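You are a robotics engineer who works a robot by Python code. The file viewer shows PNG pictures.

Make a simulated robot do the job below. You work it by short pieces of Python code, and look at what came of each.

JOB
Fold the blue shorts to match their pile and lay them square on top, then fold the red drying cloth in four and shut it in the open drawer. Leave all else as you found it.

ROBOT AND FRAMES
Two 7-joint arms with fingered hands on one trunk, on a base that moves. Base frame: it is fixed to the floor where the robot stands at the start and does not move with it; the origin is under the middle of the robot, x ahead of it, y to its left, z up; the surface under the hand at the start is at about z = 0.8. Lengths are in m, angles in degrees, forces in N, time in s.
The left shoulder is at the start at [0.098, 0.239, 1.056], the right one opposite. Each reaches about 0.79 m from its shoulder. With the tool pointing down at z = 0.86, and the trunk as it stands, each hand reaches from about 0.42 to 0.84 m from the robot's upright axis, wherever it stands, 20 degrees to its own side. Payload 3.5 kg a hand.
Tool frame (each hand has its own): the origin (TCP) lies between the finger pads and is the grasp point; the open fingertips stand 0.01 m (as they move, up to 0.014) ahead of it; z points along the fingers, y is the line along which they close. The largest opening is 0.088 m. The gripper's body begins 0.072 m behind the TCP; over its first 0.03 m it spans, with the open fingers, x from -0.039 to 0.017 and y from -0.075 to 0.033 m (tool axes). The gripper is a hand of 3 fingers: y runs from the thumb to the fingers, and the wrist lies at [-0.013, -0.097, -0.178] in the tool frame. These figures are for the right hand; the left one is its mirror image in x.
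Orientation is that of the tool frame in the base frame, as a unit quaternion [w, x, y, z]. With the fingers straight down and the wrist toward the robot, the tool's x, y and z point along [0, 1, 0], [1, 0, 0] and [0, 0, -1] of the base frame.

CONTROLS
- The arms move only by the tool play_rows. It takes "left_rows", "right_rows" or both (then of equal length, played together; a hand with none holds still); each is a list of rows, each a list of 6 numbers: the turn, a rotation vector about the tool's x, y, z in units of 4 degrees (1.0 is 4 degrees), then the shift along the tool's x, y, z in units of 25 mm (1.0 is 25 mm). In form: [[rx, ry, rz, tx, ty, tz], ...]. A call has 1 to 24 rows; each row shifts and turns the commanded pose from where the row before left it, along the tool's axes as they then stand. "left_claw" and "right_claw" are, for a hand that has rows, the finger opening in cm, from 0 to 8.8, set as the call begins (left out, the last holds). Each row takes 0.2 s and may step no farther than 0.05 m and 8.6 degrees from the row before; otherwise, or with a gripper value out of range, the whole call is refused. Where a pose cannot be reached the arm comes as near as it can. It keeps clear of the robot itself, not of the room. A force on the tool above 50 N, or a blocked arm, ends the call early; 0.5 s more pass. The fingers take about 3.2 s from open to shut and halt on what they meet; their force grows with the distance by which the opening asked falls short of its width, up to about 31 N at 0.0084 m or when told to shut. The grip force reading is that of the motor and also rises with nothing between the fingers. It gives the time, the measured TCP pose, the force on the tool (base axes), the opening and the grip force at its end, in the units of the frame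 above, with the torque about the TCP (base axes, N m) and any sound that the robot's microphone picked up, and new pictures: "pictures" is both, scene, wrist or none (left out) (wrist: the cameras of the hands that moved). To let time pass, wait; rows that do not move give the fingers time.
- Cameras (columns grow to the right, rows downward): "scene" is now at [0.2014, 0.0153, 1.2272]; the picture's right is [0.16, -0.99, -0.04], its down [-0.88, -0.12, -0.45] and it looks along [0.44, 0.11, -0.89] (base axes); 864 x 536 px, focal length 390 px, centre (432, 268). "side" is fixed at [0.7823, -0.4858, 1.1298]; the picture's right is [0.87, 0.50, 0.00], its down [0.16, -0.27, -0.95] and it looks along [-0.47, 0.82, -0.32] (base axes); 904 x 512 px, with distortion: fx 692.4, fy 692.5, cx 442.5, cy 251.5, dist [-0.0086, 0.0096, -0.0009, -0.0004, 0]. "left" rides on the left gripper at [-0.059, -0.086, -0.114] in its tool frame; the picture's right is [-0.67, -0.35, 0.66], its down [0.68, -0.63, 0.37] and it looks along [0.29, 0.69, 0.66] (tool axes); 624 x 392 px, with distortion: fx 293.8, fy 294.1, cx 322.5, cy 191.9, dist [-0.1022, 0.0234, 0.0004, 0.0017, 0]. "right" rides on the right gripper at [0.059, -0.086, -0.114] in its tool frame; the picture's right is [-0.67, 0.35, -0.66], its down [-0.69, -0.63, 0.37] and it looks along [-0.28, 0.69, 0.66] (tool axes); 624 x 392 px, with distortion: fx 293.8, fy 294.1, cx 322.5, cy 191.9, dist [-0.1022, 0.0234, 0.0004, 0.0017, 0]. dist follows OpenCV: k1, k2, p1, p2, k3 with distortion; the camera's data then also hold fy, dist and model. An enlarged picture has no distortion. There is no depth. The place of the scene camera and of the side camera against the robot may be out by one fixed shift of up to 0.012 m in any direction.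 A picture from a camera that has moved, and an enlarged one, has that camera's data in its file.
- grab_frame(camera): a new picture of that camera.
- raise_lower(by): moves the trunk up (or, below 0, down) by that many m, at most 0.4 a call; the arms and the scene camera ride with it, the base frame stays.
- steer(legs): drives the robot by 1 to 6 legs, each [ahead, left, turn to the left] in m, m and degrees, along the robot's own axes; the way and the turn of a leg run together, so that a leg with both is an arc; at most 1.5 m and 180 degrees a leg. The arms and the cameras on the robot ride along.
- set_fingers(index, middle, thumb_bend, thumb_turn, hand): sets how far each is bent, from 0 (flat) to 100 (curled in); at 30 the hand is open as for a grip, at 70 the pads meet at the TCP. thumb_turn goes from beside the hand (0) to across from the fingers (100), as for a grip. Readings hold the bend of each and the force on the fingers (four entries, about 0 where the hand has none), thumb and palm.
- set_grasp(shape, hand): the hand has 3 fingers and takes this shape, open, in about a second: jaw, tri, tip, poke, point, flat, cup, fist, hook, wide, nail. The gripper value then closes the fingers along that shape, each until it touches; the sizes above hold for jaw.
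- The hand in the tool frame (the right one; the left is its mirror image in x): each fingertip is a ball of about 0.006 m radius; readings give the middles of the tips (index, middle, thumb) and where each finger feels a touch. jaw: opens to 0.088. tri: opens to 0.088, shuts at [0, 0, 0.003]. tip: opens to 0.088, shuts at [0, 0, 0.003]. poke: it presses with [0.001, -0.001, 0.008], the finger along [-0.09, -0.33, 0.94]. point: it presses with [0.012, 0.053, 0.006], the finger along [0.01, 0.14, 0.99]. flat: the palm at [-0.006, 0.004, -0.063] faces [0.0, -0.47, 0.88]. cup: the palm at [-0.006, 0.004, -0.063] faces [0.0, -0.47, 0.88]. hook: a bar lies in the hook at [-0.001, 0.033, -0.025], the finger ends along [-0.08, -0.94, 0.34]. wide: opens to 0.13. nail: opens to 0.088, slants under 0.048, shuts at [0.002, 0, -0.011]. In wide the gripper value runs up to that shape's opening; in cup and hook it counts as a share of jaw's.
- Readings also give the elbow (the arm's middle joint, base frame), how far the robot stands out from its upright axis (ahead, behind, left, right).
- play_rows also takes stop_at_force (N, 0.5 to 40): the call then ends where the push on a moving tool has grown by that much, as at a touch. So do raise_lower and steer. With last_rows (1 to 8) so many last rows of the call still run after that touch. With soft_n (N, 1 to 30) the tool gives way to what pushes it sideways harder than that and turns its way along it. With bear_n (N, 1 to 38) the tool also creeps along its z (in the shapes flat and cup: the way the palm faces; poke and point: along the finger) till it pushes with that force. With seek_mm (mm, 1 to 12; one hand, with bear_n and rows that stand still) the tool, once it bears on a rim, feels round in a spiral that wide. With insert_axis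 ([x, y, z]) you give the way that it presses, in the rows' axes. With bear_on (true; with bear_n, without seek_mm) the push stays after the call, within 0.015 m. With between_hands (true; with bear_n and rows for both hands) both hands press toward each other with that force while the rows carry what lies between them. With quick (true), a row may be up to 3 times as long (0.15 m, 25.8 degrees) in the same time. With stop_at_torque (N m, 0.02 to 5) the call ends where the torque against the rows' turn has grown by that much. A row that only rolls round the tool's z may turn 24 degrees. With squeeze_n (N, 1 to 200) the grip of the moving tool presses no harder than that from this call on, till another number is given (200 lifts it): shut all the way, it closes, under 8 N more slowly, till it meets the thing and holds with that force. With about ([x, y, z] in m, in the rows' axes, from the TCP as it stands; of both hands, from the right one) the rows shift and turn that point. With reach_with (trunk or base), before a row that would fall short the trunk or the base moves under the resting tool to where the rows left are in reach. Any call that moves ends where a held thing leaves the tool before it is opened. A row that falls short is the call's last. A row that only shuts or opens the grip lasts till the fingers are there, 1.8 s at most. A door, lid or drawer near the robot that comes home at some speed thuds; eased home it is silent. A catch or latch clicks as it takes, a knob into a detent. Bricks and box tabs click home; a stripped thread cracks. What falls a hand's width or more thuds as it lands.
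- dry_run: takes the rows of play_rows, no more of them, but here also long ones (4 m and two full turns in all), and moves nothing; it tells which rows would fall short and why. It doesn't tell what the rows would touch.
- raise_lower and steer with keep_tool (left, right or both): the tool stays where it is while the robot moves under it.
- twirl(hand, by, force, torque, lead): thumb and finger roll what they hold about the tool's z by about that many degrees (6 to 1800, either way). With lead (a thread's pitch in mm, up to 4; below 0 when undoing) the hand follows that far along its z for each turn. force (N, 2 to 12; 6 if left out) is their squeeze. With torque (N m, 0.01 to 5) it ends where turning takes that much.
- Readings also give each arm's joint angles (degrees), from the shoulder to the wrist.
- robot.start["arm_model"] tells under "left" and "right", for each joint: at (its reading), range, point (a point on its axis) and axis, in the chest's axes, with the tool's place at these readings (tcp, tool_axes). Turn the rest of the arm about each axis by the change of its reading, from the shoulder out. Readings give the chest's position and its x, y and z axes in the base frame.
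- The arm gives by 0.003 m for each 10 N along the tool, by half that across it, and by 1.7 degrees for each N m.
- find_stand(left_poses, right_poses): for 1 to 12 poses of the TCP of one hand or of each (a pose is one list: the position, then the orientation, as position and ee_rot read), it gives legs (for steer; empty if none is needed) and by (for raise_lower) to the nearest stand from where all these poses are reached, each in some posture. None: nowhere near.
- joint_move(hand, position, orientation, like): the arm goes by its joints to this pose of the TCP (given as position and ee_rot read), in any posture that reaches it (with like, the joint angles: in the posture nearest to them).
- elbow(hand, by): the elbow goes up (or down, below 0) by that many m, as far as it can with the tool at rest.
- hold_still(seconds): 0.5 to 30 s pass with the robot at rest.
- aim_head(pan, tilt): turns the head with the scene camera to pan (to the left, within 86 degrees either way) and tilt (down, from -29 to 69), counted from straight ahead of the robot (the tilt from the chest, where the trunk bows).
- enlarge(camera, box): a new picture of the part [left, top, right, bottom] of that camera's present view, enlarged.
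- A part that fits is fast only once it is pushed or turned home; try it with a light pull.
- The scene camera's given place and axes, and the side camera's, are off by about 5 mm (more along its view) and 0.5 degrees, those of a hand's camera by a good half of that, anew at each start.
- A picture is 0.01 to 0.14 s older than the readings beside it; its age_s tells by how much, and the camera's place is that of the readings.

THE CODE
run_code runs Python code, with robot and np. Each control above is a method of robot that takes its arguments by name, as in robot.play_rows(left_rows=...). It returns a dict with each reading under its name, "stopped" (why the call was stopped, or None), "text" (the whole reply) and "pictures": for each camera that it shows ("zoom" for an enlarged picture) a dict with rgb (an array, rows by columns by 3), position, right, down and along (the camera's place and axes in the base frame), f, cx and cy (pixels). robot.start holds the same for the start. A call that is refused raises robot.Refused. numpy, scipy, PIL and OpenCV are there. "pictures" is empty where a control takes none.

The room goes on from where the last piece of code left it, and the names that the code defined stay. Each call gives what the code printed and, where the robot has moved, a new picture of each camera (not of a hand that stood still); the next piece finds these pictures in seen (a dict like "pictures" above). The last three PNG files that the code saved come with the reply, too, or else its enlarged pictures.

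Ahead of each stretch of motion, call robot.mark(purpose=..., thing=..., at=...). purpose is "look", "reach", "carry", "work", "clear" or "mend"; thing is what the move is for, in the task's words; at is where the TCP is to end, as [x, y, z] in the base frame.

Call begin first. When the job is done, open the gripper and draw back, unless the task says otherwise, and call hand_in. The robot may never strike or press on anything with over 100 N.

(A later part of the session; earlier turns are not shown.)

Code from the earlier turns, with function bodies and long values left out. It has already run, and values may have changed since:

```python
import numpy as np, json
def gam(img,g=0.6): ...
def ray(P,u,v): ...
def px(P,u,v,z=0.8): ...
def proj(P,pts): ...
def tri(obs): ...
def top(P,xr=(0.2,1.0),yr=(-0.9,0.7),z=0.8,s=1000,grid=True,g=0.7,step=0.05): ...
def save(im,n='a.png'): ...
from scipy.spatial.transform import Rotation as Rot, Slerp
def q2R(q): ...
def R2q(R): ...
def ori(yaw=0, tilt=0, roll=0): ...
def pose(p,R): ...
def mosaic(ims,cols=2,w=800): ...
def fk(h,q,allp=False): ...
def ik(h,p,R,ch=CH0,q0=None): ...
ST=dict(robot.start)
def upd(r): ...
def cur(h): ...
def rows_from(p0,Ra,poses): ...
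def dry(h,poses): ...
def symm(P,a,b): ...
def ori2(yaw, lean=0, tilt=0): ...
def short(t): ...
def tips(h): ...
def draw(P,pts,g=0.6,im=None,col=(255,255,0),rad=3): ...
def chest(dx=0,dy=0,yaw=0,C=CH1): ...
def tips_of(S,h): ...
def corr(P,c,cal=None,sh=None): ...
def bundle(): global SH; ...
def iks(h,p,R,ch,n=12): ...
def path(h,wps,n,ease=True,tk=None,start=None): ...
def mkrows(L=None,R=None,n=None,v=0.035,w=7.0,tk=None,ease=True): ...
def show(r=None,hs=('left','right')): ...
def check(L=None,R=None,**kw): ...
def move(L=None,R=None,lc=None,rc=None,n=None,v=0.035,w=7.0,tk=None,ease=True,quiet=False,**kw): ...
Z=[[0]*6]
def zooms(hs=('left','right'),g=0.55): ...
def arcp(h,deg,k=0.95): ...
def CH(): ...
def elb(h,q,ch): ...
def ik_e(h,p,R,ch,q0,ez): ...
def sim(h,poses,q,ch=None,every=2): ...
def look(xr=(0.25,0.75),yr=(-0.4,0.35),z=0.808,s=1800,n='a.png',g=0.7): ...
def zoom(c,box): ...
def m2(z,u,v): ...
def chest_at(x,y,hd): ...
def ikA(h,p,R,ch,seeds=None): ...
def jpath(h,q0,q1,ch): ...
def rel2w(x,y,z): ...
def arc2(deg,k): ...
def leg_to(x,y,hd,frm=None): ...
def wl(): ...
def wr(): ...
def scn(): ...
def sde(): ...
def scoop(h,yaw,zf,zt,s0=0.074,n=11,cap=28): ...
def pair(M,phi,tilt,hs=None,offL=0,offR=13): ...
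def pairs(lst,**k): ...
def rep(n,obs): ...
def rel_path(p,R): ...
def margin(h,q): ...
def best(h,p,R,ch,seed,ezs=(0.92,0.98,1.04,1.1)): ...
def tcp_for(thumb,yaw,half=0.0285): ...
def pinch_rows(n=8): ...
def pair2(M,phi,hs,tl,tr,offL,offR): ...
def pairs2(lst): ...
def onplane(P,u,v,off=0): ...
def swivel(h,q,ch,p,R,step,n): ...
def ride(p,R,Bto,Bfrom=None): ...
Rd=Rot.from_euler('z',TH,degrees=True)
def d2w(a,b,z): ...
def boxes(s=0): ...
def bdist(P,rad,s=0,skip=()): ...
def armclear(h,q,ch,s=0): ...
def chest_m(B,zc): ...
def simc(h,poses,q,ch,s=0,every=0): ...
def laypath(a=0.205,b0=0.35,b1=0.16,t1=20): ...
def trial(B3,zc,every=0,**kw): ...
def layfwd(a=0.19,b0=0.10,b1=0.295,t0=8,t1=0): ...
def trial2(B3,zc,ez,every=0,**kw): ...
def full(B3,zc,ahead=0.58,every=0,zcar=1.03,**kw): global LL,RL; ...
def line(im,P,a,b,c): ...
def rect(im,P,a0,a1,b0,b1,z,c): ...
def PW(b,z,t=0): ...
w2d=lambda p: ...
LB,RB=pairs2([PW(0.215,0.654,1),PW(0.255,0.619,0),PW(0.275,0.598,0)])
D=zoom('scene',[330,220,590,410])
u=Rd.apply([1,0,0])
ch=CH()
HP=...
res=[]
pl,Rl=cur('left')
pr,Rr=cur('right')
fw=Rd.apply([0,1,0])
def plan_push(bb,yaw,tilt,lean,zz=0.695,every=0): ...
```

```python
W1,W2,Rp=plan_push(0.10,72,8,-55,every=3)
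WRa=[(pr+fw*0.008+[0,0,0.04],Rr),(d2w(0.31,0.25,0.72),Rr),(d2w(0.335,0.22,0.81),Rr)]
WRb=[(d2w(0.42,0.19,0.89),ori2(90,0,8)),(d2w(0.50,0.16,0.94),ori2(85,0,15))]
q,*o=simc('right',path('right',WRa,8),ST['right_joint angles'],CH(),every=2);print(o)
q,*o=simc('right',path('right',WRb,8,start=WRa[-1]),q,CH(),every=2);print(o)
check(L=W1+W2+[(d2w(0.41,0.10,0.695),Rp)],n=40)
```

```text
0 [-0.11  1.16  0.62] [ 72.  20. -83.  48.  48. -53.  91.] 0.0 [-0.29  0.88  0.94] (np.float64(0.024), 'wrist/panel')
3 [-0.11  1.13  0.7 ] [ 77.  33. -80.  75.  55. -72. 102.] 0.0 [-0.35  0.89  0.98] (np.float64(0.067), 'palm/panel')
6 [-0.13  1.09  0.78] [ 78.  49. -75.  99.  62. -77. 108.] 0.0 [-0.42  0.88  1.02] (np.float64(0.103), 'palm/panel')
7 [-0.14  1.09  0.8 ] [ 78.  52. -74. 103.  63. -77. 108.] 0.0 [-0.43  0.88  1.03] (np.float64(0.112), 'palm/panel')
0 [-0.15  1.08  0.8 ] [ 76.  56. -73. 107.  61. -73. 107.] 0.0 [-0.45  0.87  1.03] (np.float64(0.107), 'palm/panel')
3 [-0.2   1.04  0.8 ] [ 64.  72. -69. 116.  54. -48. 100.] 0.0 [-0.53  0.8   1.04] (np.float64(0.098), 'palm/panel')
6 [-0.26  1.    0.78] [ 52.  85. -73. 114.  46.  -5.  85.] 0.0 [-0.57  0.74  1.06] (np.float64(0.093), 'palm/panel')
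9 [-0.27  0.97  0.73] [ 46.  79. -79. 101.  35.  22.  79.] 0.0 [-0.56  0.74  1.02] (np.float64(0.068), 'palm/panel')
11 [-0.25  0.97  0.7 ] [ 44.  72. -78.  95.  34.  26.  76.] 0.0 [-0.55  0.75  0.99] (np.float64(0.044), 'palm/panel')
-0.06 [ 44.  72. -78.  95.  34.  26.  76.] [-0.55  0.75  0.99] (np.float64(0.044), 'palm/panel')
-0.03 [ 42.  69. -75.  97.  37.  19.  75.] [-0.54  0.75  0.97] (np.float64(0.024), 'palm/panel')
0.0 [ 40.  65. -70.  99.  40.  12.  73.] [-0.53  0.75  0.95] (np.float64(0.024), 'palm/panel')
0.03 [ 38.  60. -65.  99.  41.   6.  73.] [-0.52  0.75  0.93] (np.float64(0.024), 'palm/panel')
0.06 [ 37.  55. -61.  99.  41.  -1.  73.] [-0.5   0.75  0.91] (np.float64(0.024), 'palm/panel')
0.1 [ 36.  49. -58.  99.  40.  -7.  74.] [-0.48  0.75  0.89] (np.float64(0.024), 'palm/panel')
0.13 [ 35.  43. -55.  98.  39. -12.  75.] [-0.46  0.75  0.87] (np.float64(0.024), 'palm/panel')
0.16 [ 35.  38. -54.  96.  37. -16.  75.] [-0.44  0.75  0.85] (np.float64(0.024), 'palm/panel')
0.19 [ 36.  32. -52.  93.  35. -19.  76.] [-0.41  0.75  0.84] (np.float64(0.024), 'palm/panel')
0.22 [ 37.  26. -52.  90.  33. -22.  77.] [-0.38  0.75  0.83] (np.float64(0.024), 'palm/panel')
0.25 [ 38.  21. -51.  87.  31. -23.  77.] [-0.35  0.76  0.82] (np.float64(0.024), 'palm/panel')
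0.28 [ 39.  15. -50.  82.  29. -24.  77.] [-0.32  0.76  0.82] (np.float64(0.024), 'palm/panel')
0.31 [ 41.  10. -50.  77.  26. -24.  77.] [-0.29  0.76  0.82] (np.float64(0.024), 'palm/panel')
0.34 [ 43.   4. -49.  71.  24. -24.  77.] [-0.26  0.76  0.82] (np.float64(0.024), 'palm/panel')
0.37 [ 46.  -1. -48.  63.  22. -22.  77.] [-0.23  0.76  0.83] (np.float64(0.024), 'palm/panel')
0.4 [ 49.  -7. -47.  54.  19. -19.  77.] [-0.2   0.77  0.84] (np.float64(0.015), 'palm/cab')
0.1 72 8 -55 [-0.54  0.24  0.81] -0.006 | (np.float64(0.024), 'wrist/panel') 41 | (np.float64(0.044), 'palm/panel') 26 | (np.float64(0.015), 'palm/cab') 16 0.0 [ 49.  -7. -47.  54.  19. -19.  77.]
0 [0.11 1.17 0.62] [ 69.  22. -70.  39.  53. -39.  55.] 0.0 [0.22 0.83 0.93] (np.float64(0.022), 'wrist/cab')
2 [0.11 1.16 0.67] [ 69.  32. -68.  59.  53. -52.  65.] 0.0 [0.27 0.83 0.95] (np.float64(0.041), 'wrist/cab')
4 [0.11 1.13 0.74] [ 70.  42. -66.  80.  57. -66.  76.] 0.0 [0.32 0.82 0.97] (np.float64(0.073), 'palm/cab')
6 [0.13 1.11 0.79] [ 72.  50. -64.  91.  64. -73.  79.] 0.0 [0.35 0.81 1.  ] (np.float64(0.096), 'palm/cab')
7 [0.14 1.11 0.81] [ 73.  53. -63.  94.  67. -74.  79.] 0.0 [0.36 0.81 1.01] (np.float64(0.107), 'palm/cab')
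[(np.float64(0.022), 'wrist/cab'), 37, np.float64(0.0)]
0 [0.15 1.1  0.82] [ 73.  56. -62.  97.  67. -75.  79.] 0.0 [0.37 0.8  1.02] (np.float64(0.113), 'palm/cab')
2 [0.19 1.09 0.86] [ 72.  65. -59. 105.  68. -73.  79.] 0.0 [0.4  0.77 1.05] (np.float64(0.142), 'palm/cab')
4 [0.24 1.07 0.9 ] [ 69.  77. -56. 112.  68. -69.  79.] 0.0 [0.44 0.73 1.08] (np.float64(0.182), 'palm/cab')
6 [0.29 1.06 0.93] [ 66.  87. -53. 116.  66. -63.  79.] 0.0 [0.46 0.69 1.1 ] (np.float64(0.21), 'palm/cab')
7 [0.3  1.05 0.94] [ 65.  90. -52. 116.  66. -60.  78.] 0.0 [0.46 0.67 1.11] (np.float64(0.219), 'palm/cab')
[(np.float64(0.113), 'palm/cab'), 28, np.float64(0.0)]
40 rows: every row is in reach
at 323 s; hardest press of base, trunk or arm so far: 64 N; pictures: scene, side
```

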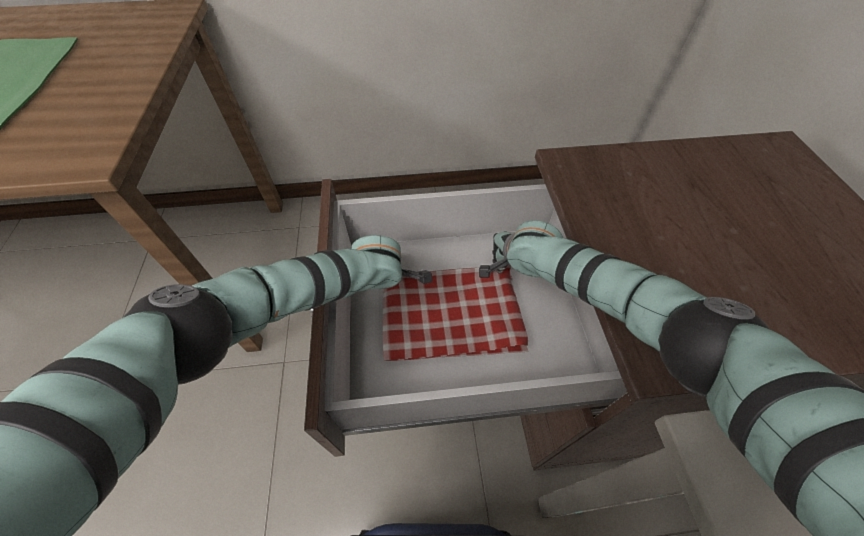

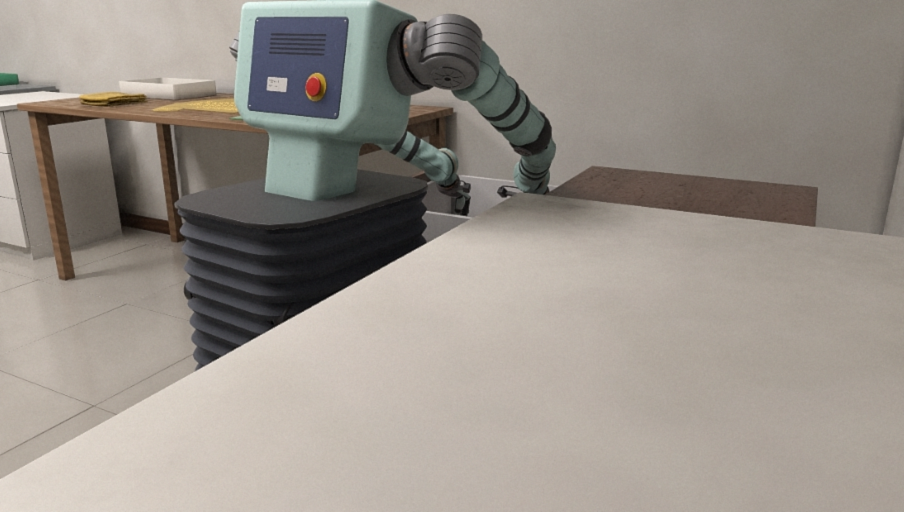

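```python
robot.mark(purpose='clear',thing='red drying cloth, let go in the drawer',at=[0.0,1.10,0.80])
r=move(L=[(pl+fw*0.004+[0,0,0.003],Rl),(pl+fw*0.008+[0,0,0.012],Rl),W1[0]],R=[(pr+fw*0.004+[0,0,0.003],Rr),(pr+fw*0.008+[0,0,0.012],Rr),WRa[0]],tk=[0,3,6,9],n=9,ease=False,lc=3.4,rc=3.4)
D=zoom('scene',[330,220,590,410]);save(gam(D['rgb'],0.6),'a.png')
```

```text
t 325.8 stopped None base [-0.0694, 0.4991, 85.9]
  left [-0.1134, 1.1591, 0.637] F [-1.2, 0.4, -1.1] w 0.0333 g 0.1 ff [0.0, 0.0, 0.0, 0.0, 0.1, 0.0] q [74.3, 24.4, -83.0, 54.9, 50.5, -56.6, 94.3]
  right [0.1125, 1.1679, 0.6387] F [1.5, 0.1, 1.0] w 0.0334 g 0.0 ff [0.0, 0.0, 0.1, 0.0, 0.1, 0.0] q [69.8, 27.2, -71.6, 48.9, 53.3, -43.8, 61.0]
  * left joints allow a turn about the tool's z of: [30.0, -40.0]
  * right joints allow a turn about the tool's z of: [40.0, -10.0]
  * hardest press of base, trunk or arm so far: 64 N
  * stops so far: 2
at 326 s; hardest press of base, trunk or arm so far: 64 N; pictures: scene, right, left, side, a.png
```

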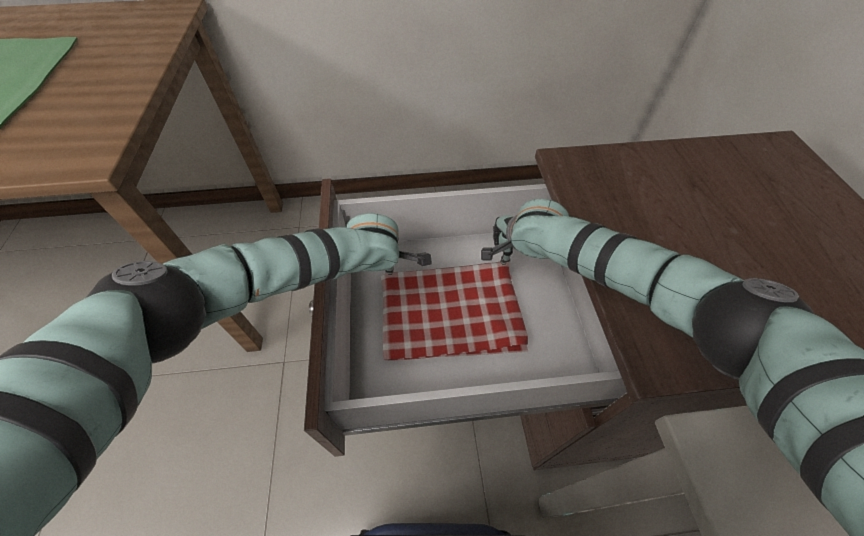

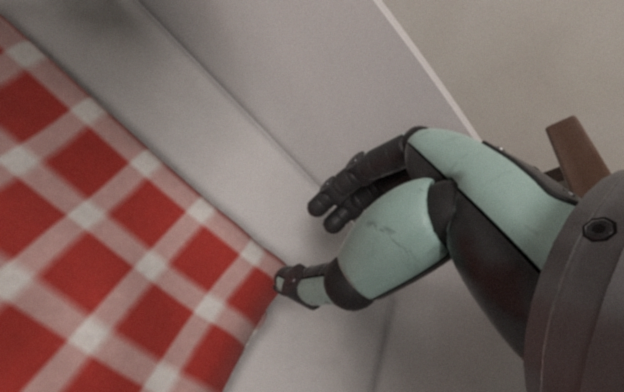

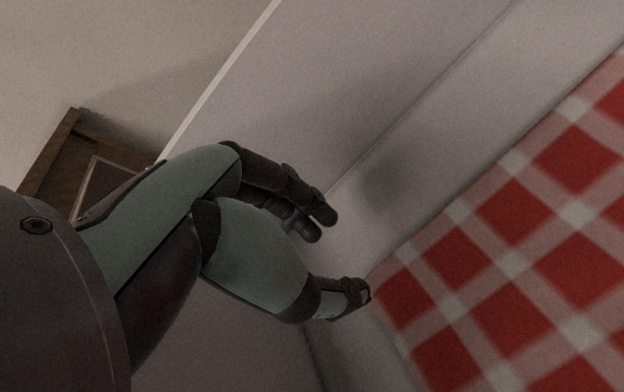

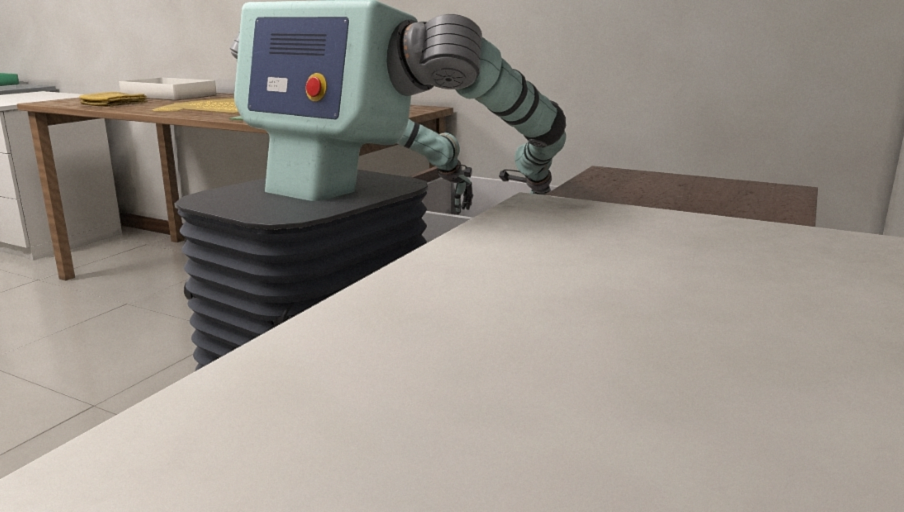

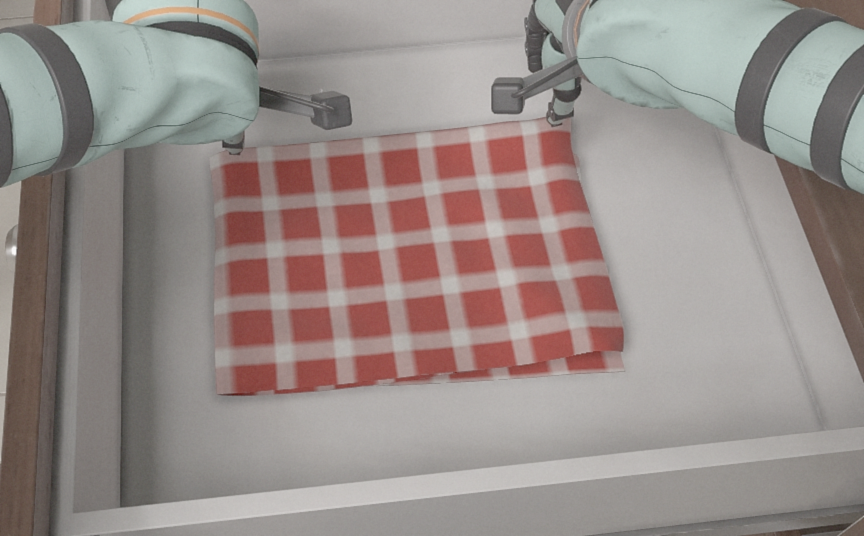

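```python
WL=W1[1:]+W2;WR=WRa[1:]+WRb
for h,W in (('left',WL),('right',WR)): print(simc(h,path(h,W,24),ST[h+'_joint angles'],CH())[1:])
robot.mark(purpose='reach',thing='front of the open drawer',at=W2[-1][0].round(3).tolist())
if check(L=WL,R=WR,n=22):
    r=move(L=WL,R=WR,n=22,lc=0);print(ST['left_elbow'],ST['right_elbow'],ST['chest position'],ST['left_fingertips'])
    D=zoom('scene',[330,220,590,410]);save(gam(D['rgb'],0.6),'a.png')
    save(top(D,xr=(-0.2,0.22),yr=(0.88,1.25),z=0.58,s=2000,g=0.6),'b.png')
    D5=zoom('scene',[480,330,700,490]);save(gam(D5['rgb'],0.5),'c.png')
```

```text
((np.float64(0.038), 'wrist/panel'), 26, np.float64(0.0))
((np.float64(0.028), 'wrist/cab'), 27, np.float64(0.0))
22 rows: every row is in reach
t 331.2 stopped None base [-0.0694, 0.4991, 85.9]
  left [-0.2554, 0.9705, 0.6957] F [-0.3, 1.3, 0.7] w 0.0 g 3.2 ff [0.1, 0.0, 0.0, 0.0, 0.0, 0.0] q [47.2, 73.3, -83.1, 96.3, 39.1, 26.7, 71.6]
  right [0.303, 1.0541, 0.9398] F [0.4, 0.7, 0.5] w 0.0334 g 0.1 ff [0.0, 0.0, 0.1, 0.0, 0.1, 0.0] q [65.0, 90.4, -52.2, 116.5, 65.7, -60.1, 78.1]
  * left joints allow a turn about the tool's z of: [360.0, -150.0]
  * right joints allow a turn about the tool's z of: [70.0, -150.0]
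  * hardest press of base, trunk or arm so far: 64 N
  * stops so far: 2
[-0.551, 0.753, 0.997] [0.461, 0.671, 1.114] [-0.0654, 0.5381, 1.0846] [[-0.0065, 0.0039, 0.004], [0.009, 0.0014, 0.0034], [0.0003, -0.0021, 0.0032]]
at 332 s; hardest press of base, trunk or arm so far: 64 N; pictures: scene, right, left, side, a.png, b.png, c.png
```

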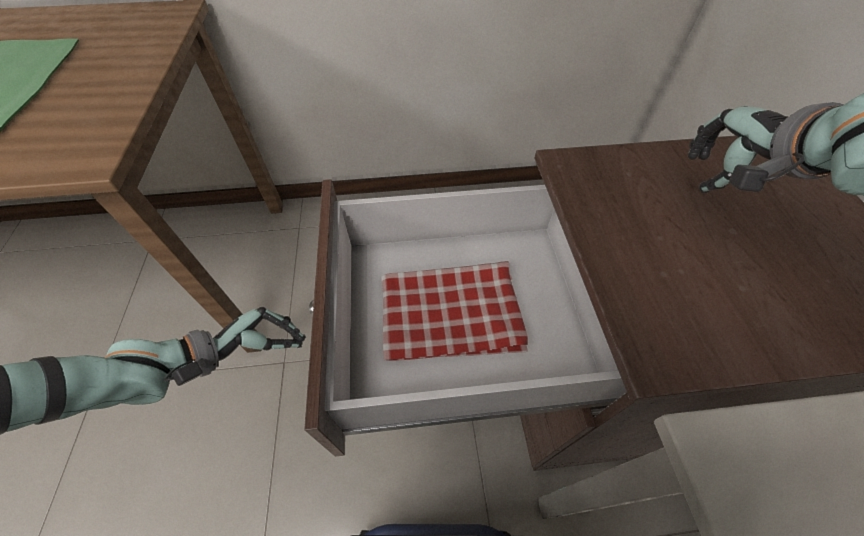

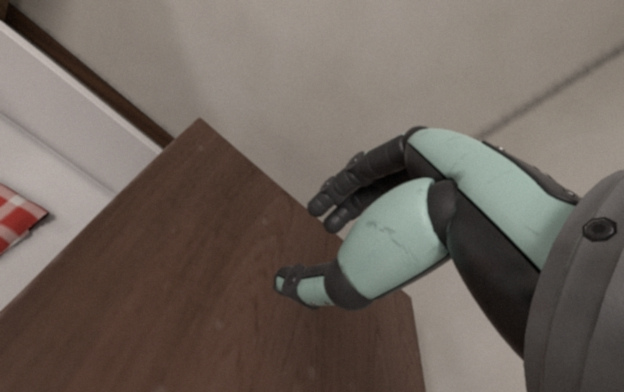

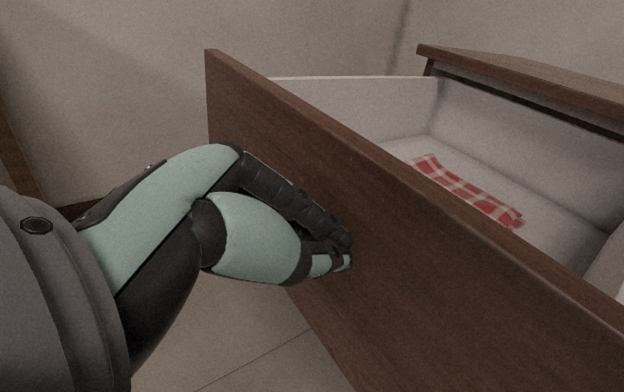

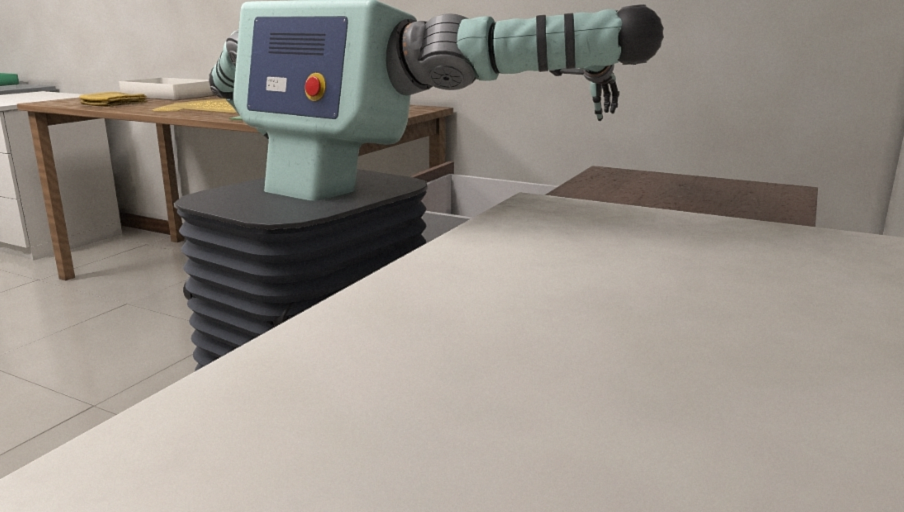

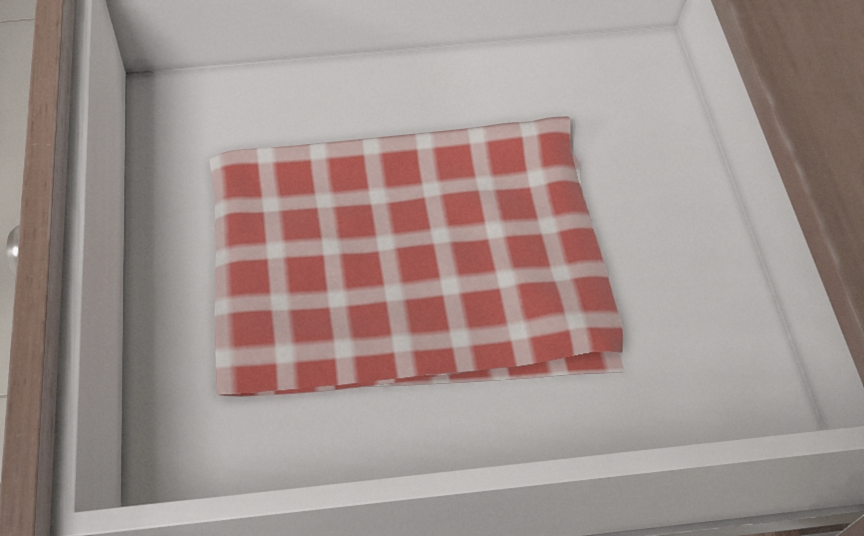

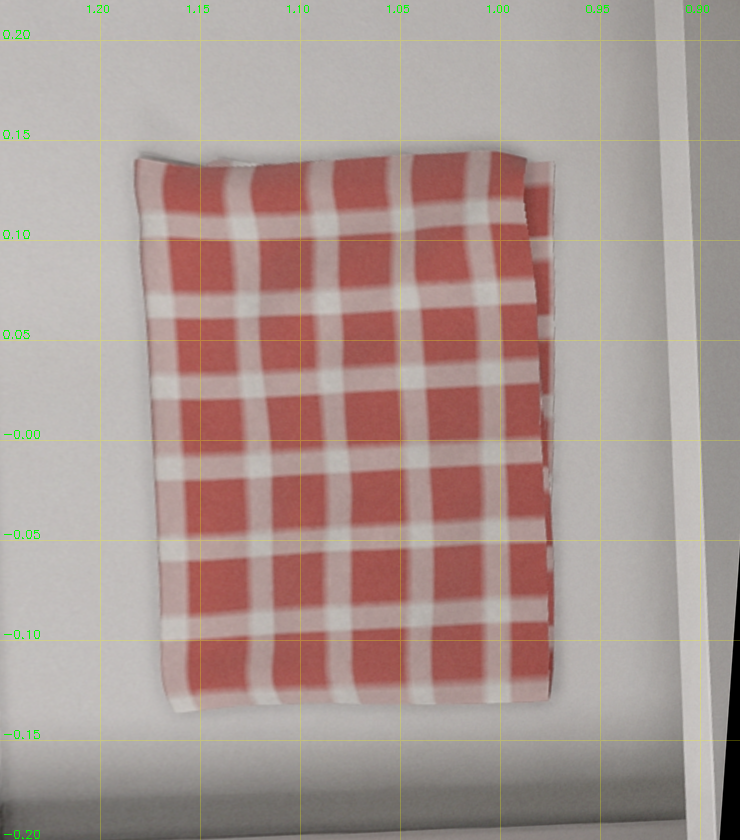

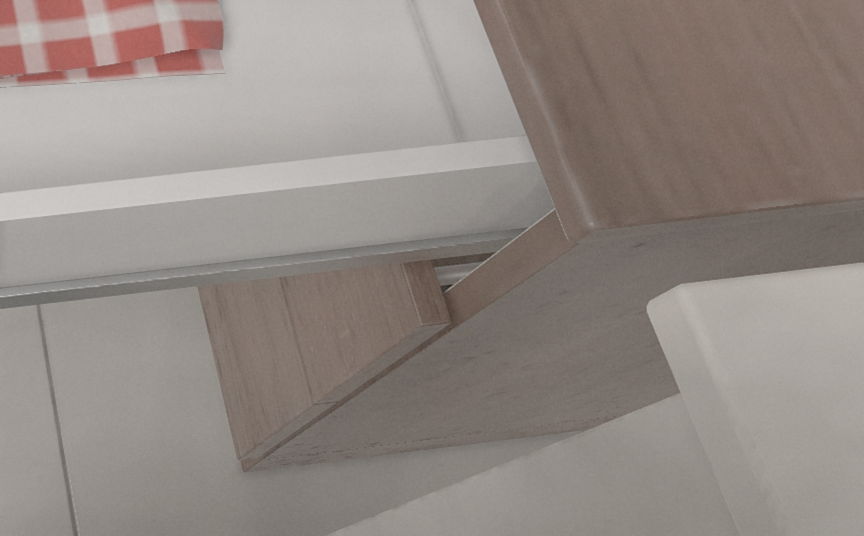

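```python
print('lower front face',w2d(px(D5,420,325,0.538)).round(3),'inner',w2d(px(D5,448,323,0.538)).round(3),'top edge',w2d(px(D5,567,238,0.745)).round(3))
print('panel face now',w2d([-0.216,0.8266,0.733]).round(3),'TCP',w2d(cur('left')[0]).round(3))
robot.mark(purpose='work',thing='open drawer, push it shut',at=d2w(0.405,0.10,0.695).round(3).tolist())
Wp=[(d2w(-0.035,0.10,0.695),Rp),(d2w(0.0,0.10,0.695),Rp),(d2w(0.10,0.10,0.695),Rp),(d2w(0.16,0.10,0.695),Rp)]
r=move(L=Wp,tk=[0,4,7.5,13,18],n=18,ease=False);print(ST['left_elbow'],ST['left_fingertips'],w2d(cur('left')[0]).round(3))
```

```text
lower front face [ 0.414 -0.047  0.538] inner [ 0.429 -0.048  0.538] top edge [ 0.4   -0.06   0.745]
panel face now [-0.028 -0.045  0.733] TCP [-0.061  0.1    0.696]
t 336.2 stopped None base [-0.0694, 0.4991, 85.9]
  left [-0.0402, 0.9808, 0.6955] F [-14.7, 4.6, -1.1] w 0.0 g 3.5 ff [15.8, 0.0, 0.1, 0.0, 0.0, 0.0] q [32.9, 36.4, -49.8, 96.6, 43.0, -18.4, 67.6]
  * left_touch: [[-0.0082, -0.0002, 0.0069], -, -]
  * left joints allow a turn about the tool's z of: [310.0, -100.0]
  * hardest press of base, trunk or arm so far: 64 N
  * stops so far: 2
[-0.435, 0.738, 0.843] [[-0.005, 0.0005, 0.0009], [0.0083, 0.0008, 0.0027], [0.0018, -0.0056, 0.0024]] [0.154 0.102 0.696]
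at 336 s; hardest press of base, trunk or arm so far: 64 N; pictures: scene, left, side
```

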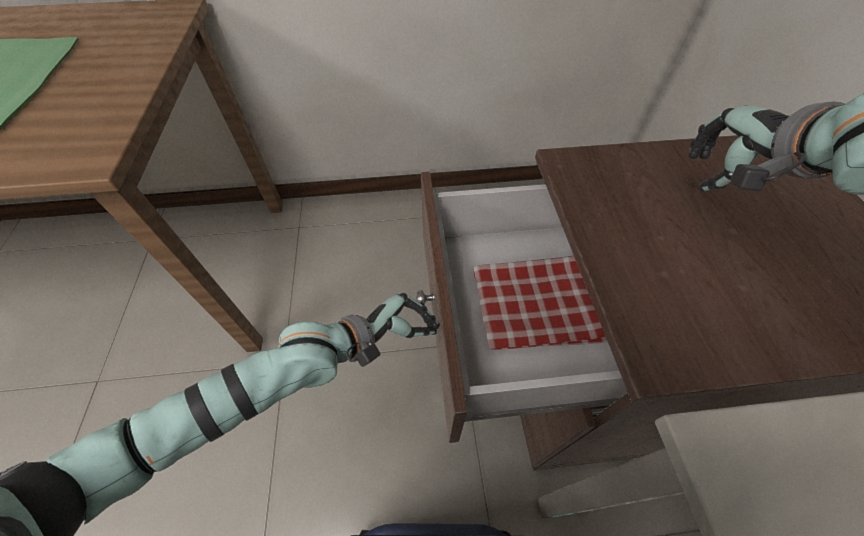

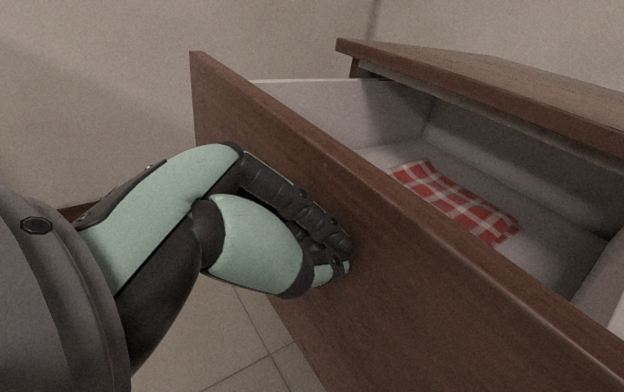

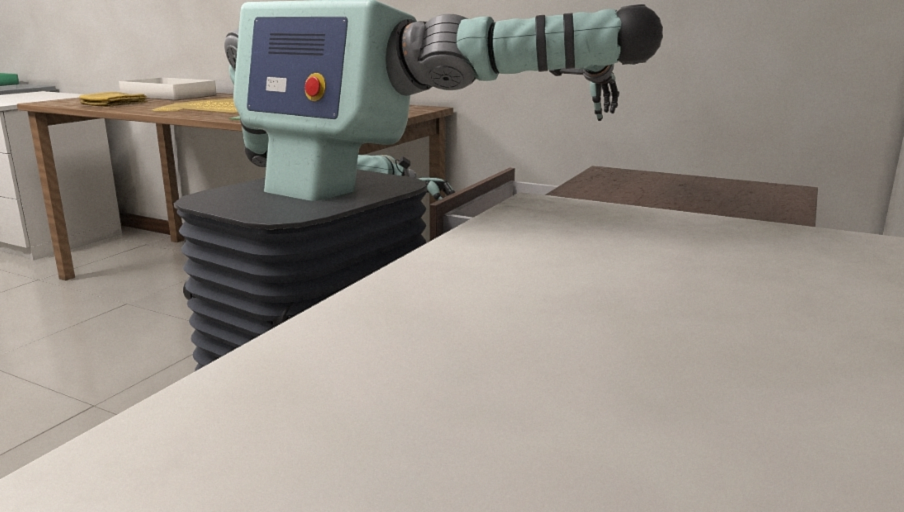

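```python
Wp=[(d2w(0.375,0.102,0.696),Rp)]
print(simc('left',path('left',[(d2w(0.415,0.102,0.696),Rp)],10),ST['left_joint angles'],CH(),s=0.44,every=3)[2:])
if check(L=[(d2w(0.425,0.102,0.696),Rp)],n=14):
    r=move(L=Wp,n=14);print(ST['left_elbow'],ST['left_fingertips'],w2d(cur('left')[0]).round(3))
    D5=zoom('scene',[480,260,720,490]);save(gam(D5['rgb'],0.5),'c.png')
```

```text
0 [-0.02  0.98  0.7 ] [ 34.  33. -50.  94.  42. -20.  68.] 0.0 [-0.42  0.74  0.84] (np.float64(0.249), 'palm/cab')
3 [0.06 0.98 0.7 ] [ 36.  18. -47.  86.  35. -25.  70.] 0.0 [-0.34  0.75  0.81] (np.float64(0.168), 'palm/cab')
6 [0.15 0.99 0.7 ] [ 42.   1. -46.  69.  27. -24.  70.] 0.0 [-0.25  0.75  0.82] (np.float64(0.072), 'palm/cab')
9 [0.22 0.99 0.7 ] [ 50. -11. -43.  50.  22. -18.  69.] 0.0 [-0.18  0.76  0.85] (np.float64(0.005), 'palm/cab')
(12, np.float64(0.0))
14 rows: every row is in reach
t 339.4 stopped None base [-0.0694, 0.4991, 85.9]
  left [0.1822, 0.9891, 0.6964] F [-13.9, 3.2, -1.6] w 0.0023 g 3.1 ff [15.6, 0.1, 0.1, 0.0, 0.1, 0.1] q [45.0, -2.5, -46.6, 63.7, 22.0, -22.7, 74.9]
  * left_touch: [[-0.0084, -0.0019, 0.0063], -, -]
  * left joints allow a turn about the tool's z of: [50.0, -20.0]
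  * hardest press of base, trunk or arm so far: 64 N
  * stops so far: 2
[-0.226, 0.759, 0.829] [[-0.0058, -0.0018, -0.0005], [0.0083, 0.0008, 0.0027], [0.0017, -0.0072, 0.0016]] [0.377 0.101 0.696]
at 339 s; hardest press of base, trunk or arm so far: 64 N; pictures: scene, left, side, c.png
```

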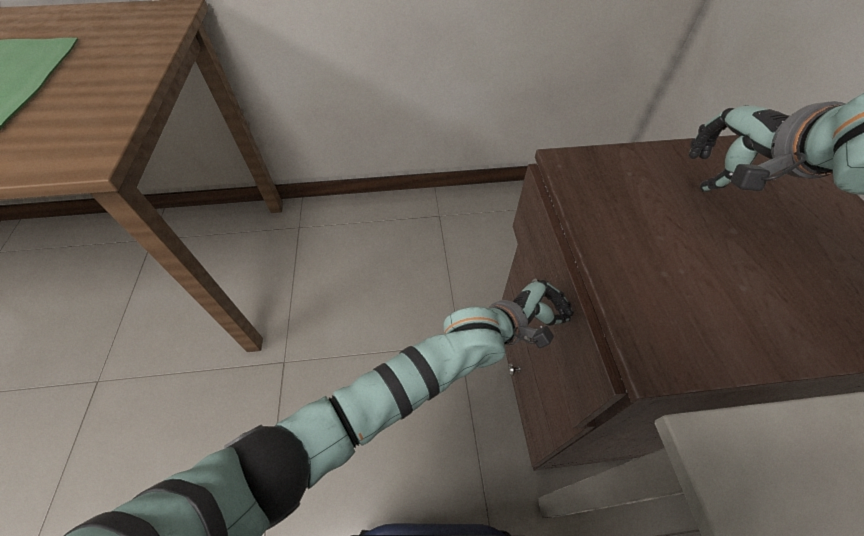

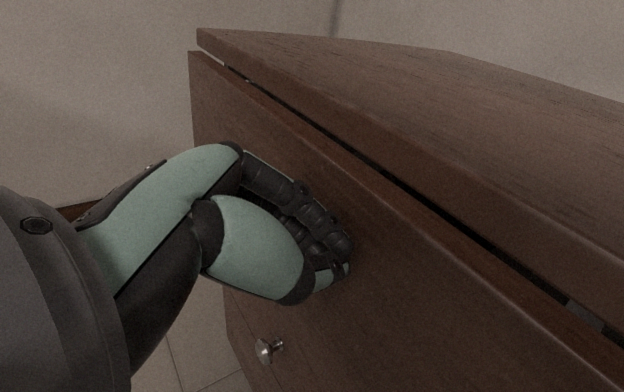

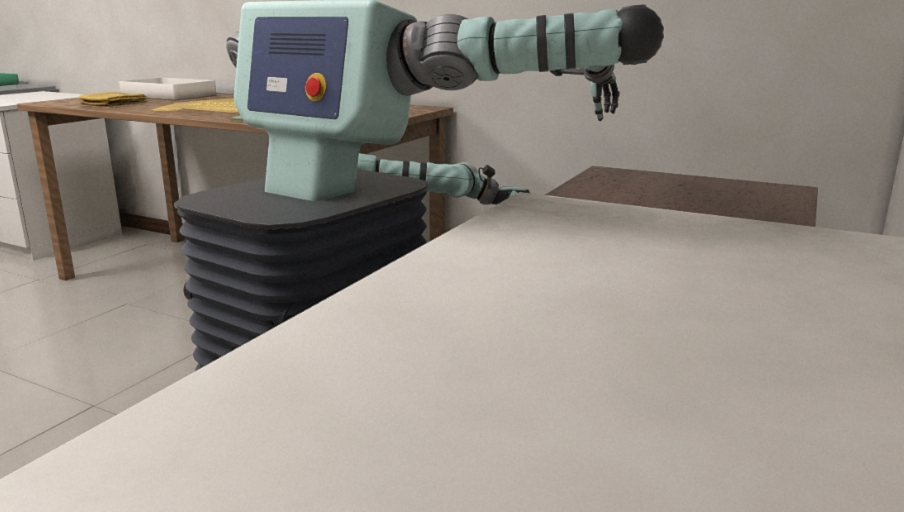

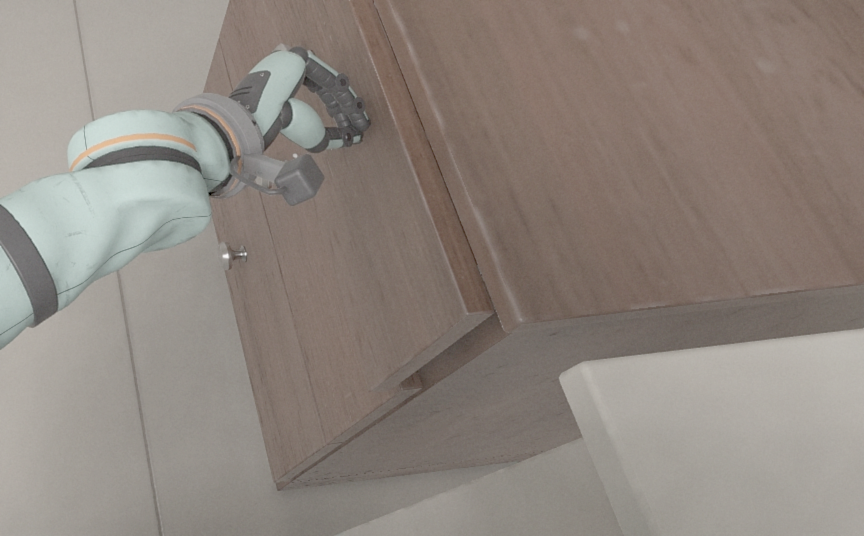

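```python
r=move(L=[(d2w(0.425,0.101,0.696),Rp)],n=12,ease=False,stop_at_force=9);print(ST['left_elbow'],ST['left_fingertips'],w2d(cur('left')[0]).round(4))
print([l for l in r['text'].split('\n') if 'sound' in l.lower() or 'click' in l.lower() or 'thud' in l.lower()])
D5=zoom('scene',[520,330,680,480]);save(gam(D5['rgb'],0.5),'c.png')
```

```text
t 341.9 stopped stopped in row 10 (left hand): the force on the tool changed by as much as was asked; the commanded pose now lies on the row's line, as far along as the tool got base [-0.0692, 0.499, 85.9]
  left [0.2089, 0.9925, 0.6966] F [-7.7, 1.6, 1.9] w 0.0026 g 3.2 ff [10.8, 0.0, 0.1, 0.1, 0.1, 0.0] q [52.0, -4.6, -52.6, 55.0, 15.0, -18.5, 88.1]
  * left_touch: [[-0.0081, -0.003, 0.0058], -, -]
  * left joints allow a turn about the tool's z of: [40.0, -30.0]
  * heard: click
  * hardest press of base, trunk or arm so far: 64 N
  * stops so far: 2
  * stopped in row 10 (left hand): the force on the tool changed by as much as was asked; the commanded pose now lies on the row's line, as far along as the tool got
[-0.204, 0.78, 0.851] [[-0.0058, -0.0018, -0.0005], [0.0083, 0.0008, 0.0027], [0.0032, -0.007, 0.0009]] [0.4034 0.1034 0.6966]
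['heard: click']
at 342 s; hardest press of base, trunk or arm so far: 64 N; pictures: scene, left, side, c.png
```

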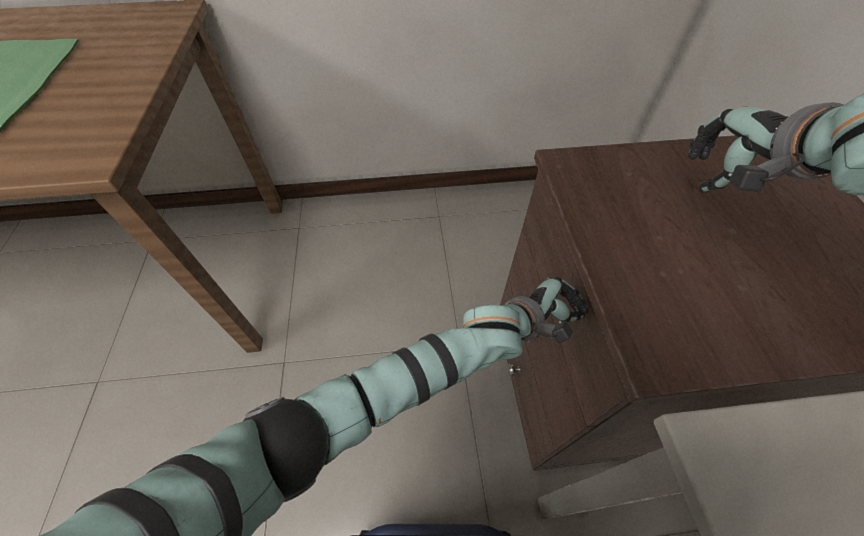

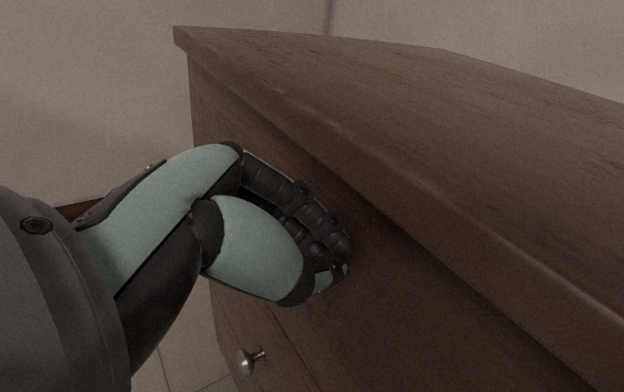

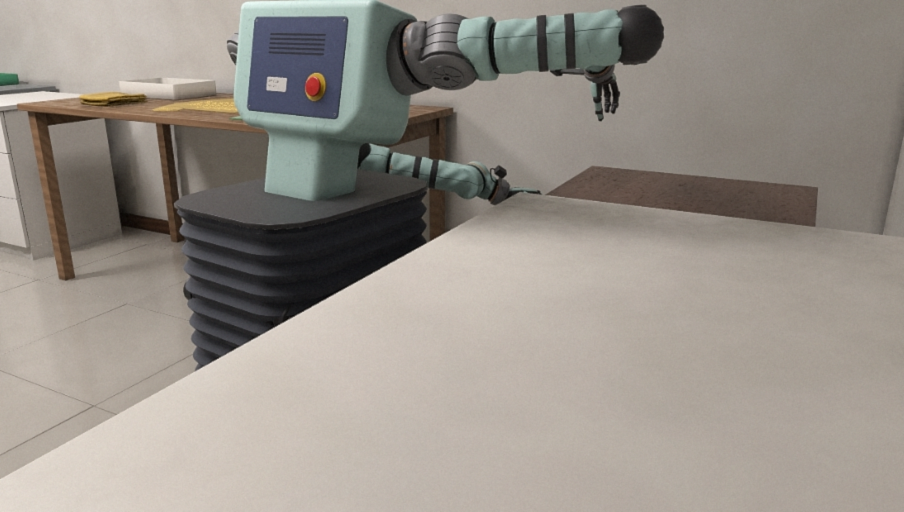

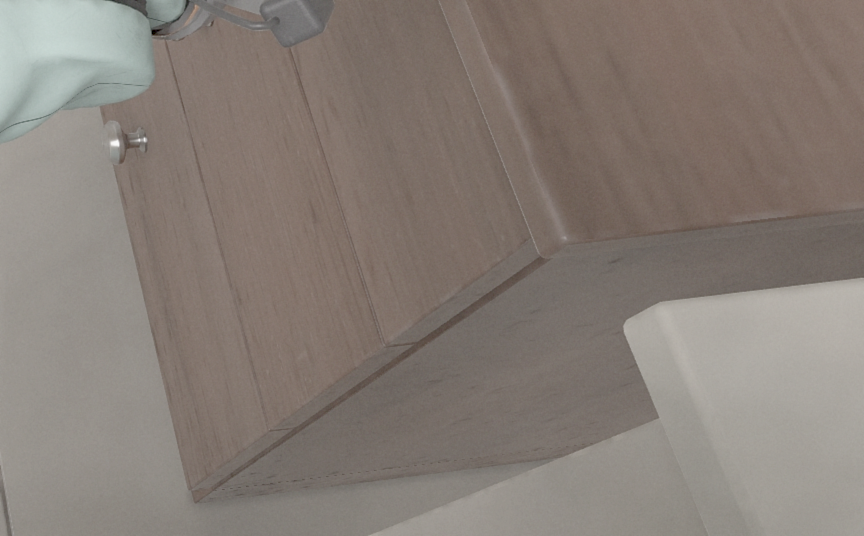

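```python
WL=[(d2w(0.35,0.095,0.715),Rp),(d2w(0.17,0.09,0.83),ori2(78,-30,10))]
print(simc('left',path('left',WL,10),ST['left_joint angles'],CH(),s=0.44,every=3)[1:])
robot.mark(purpose='clear',thing='shut drawer',at=WL[-1][0].round(3).tolist())
if check(L=WL,n=12):
    rows=mkrows(WL,None,n=12)['left']
    r=upd(robot.play_rows(left_rows=rows,right_rows=Z*len(rows),left_claw=8.8,right_claw=8.8));show(r,['left','right'])
    D5=zoom('scene',[470,140,740,490]);save(gam(D5['rgb'],0.5),'c.png')
    Sz=zoom('side',[0,40,470,300]);save(gam(Sz['rgb'],0.8),'a.png')
```

```text
0 [0.19 0.99 0.7 ] [ 50.  -1. -53.  61.  17. -21.  88.] 0.0 [-0.22  0.78  0.84] (np.float64(0.033), 'palm/cab')
3 [0.12 0.98 0.73] [ 43.  12. -52.  88.  21. -40.  92.] 0.0 [-0.3   0.77  0.83] (np.float64(0.109), 'palm/cab')
6 [0.03 0.97 0.78] [ 40.  23. -47. 111.  30. -67.  96.] 0.0 [-0.36  0.77  0.83] (np.float64(0.199), 'palm/cab')
9 [-0.02  0.97  0.83] [ 42.  29. -42. 124.  39. -87. 100.] 0.0 [-0.39  0.78  0.85] (np.float64(0.264), 'palm/cab')
((np.float64(0.033), 'palm/cab'), 20, np.float64(0.0))
12 rows: every row is in reach
t 345.2 stopped None base [-0.0694, 0.4991, 85.9]
  left [-0.0203, 0.9678, 0.83] F [1.0, 1.2, -0.5] w 0.0845 g 0.0 ff [0.1, 0.0, 0.0, 0.0, 0.0, 0.0] q [42.7, 29.4, -43.8, 124.7, 38.9, -87.6, 101.8]
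  right [0.3032, 1.0546, 0.9393] F [0.5, 0.3, 0.4] w 0.083 g 0.1 ff [0.0, 0.1, 0.1, 0.0, 0.1, 0.1] q [65.1, 90.3, -52.2, 116.5, 65.7, -60.3, 78.1]
  * left joints allow a turn about the tool's z of: [270.0, -50.0]
  * right joints allow a turn about the tool's z of: [70.0, -150.0]
  * hardest press of base, trunk or arm so far: 64 N
  * stops so far: 2
at 345 s; hardest press of base, trunk or arm so far: 64 N; pictures: scene, right, left, side, c.png, a.png
```

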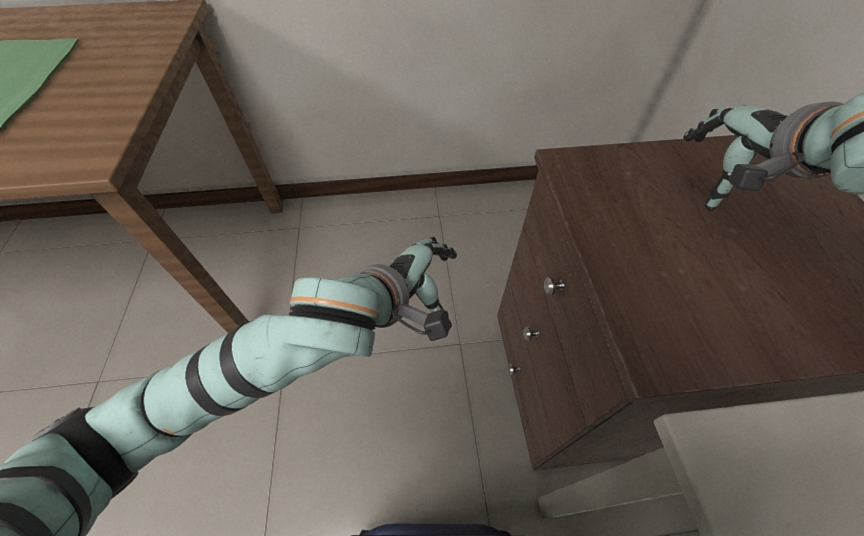

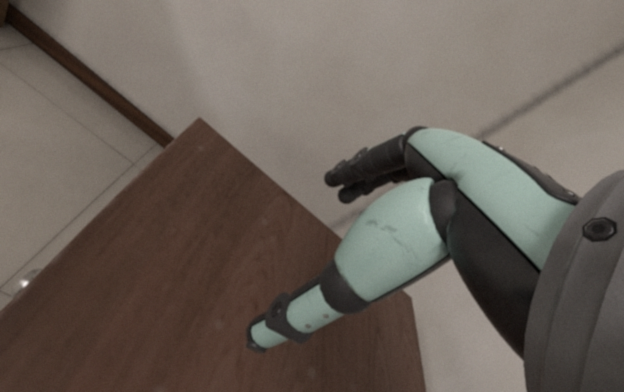

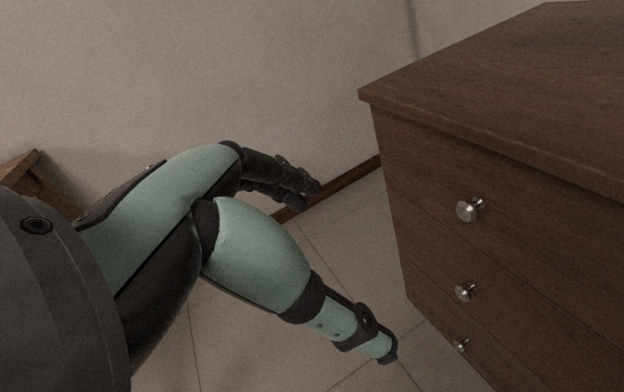

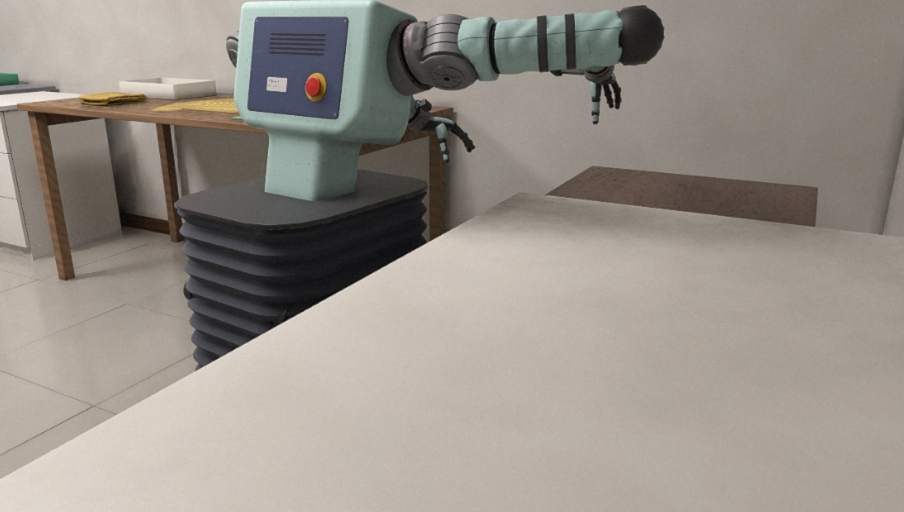

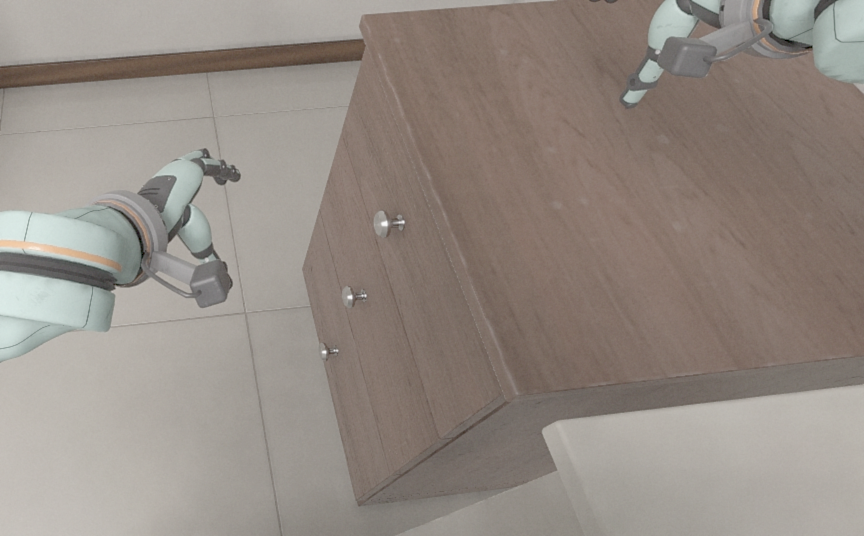

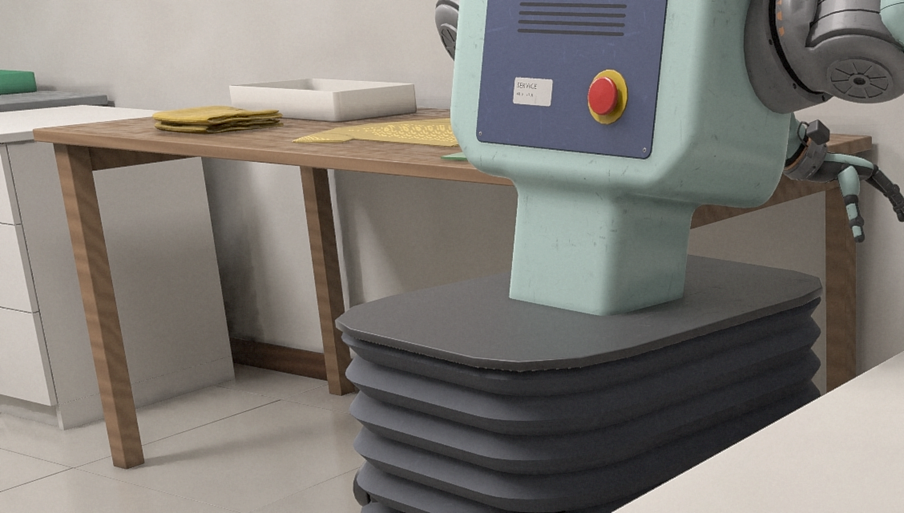

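Request:
hand_in()

```text
Handed in.
```

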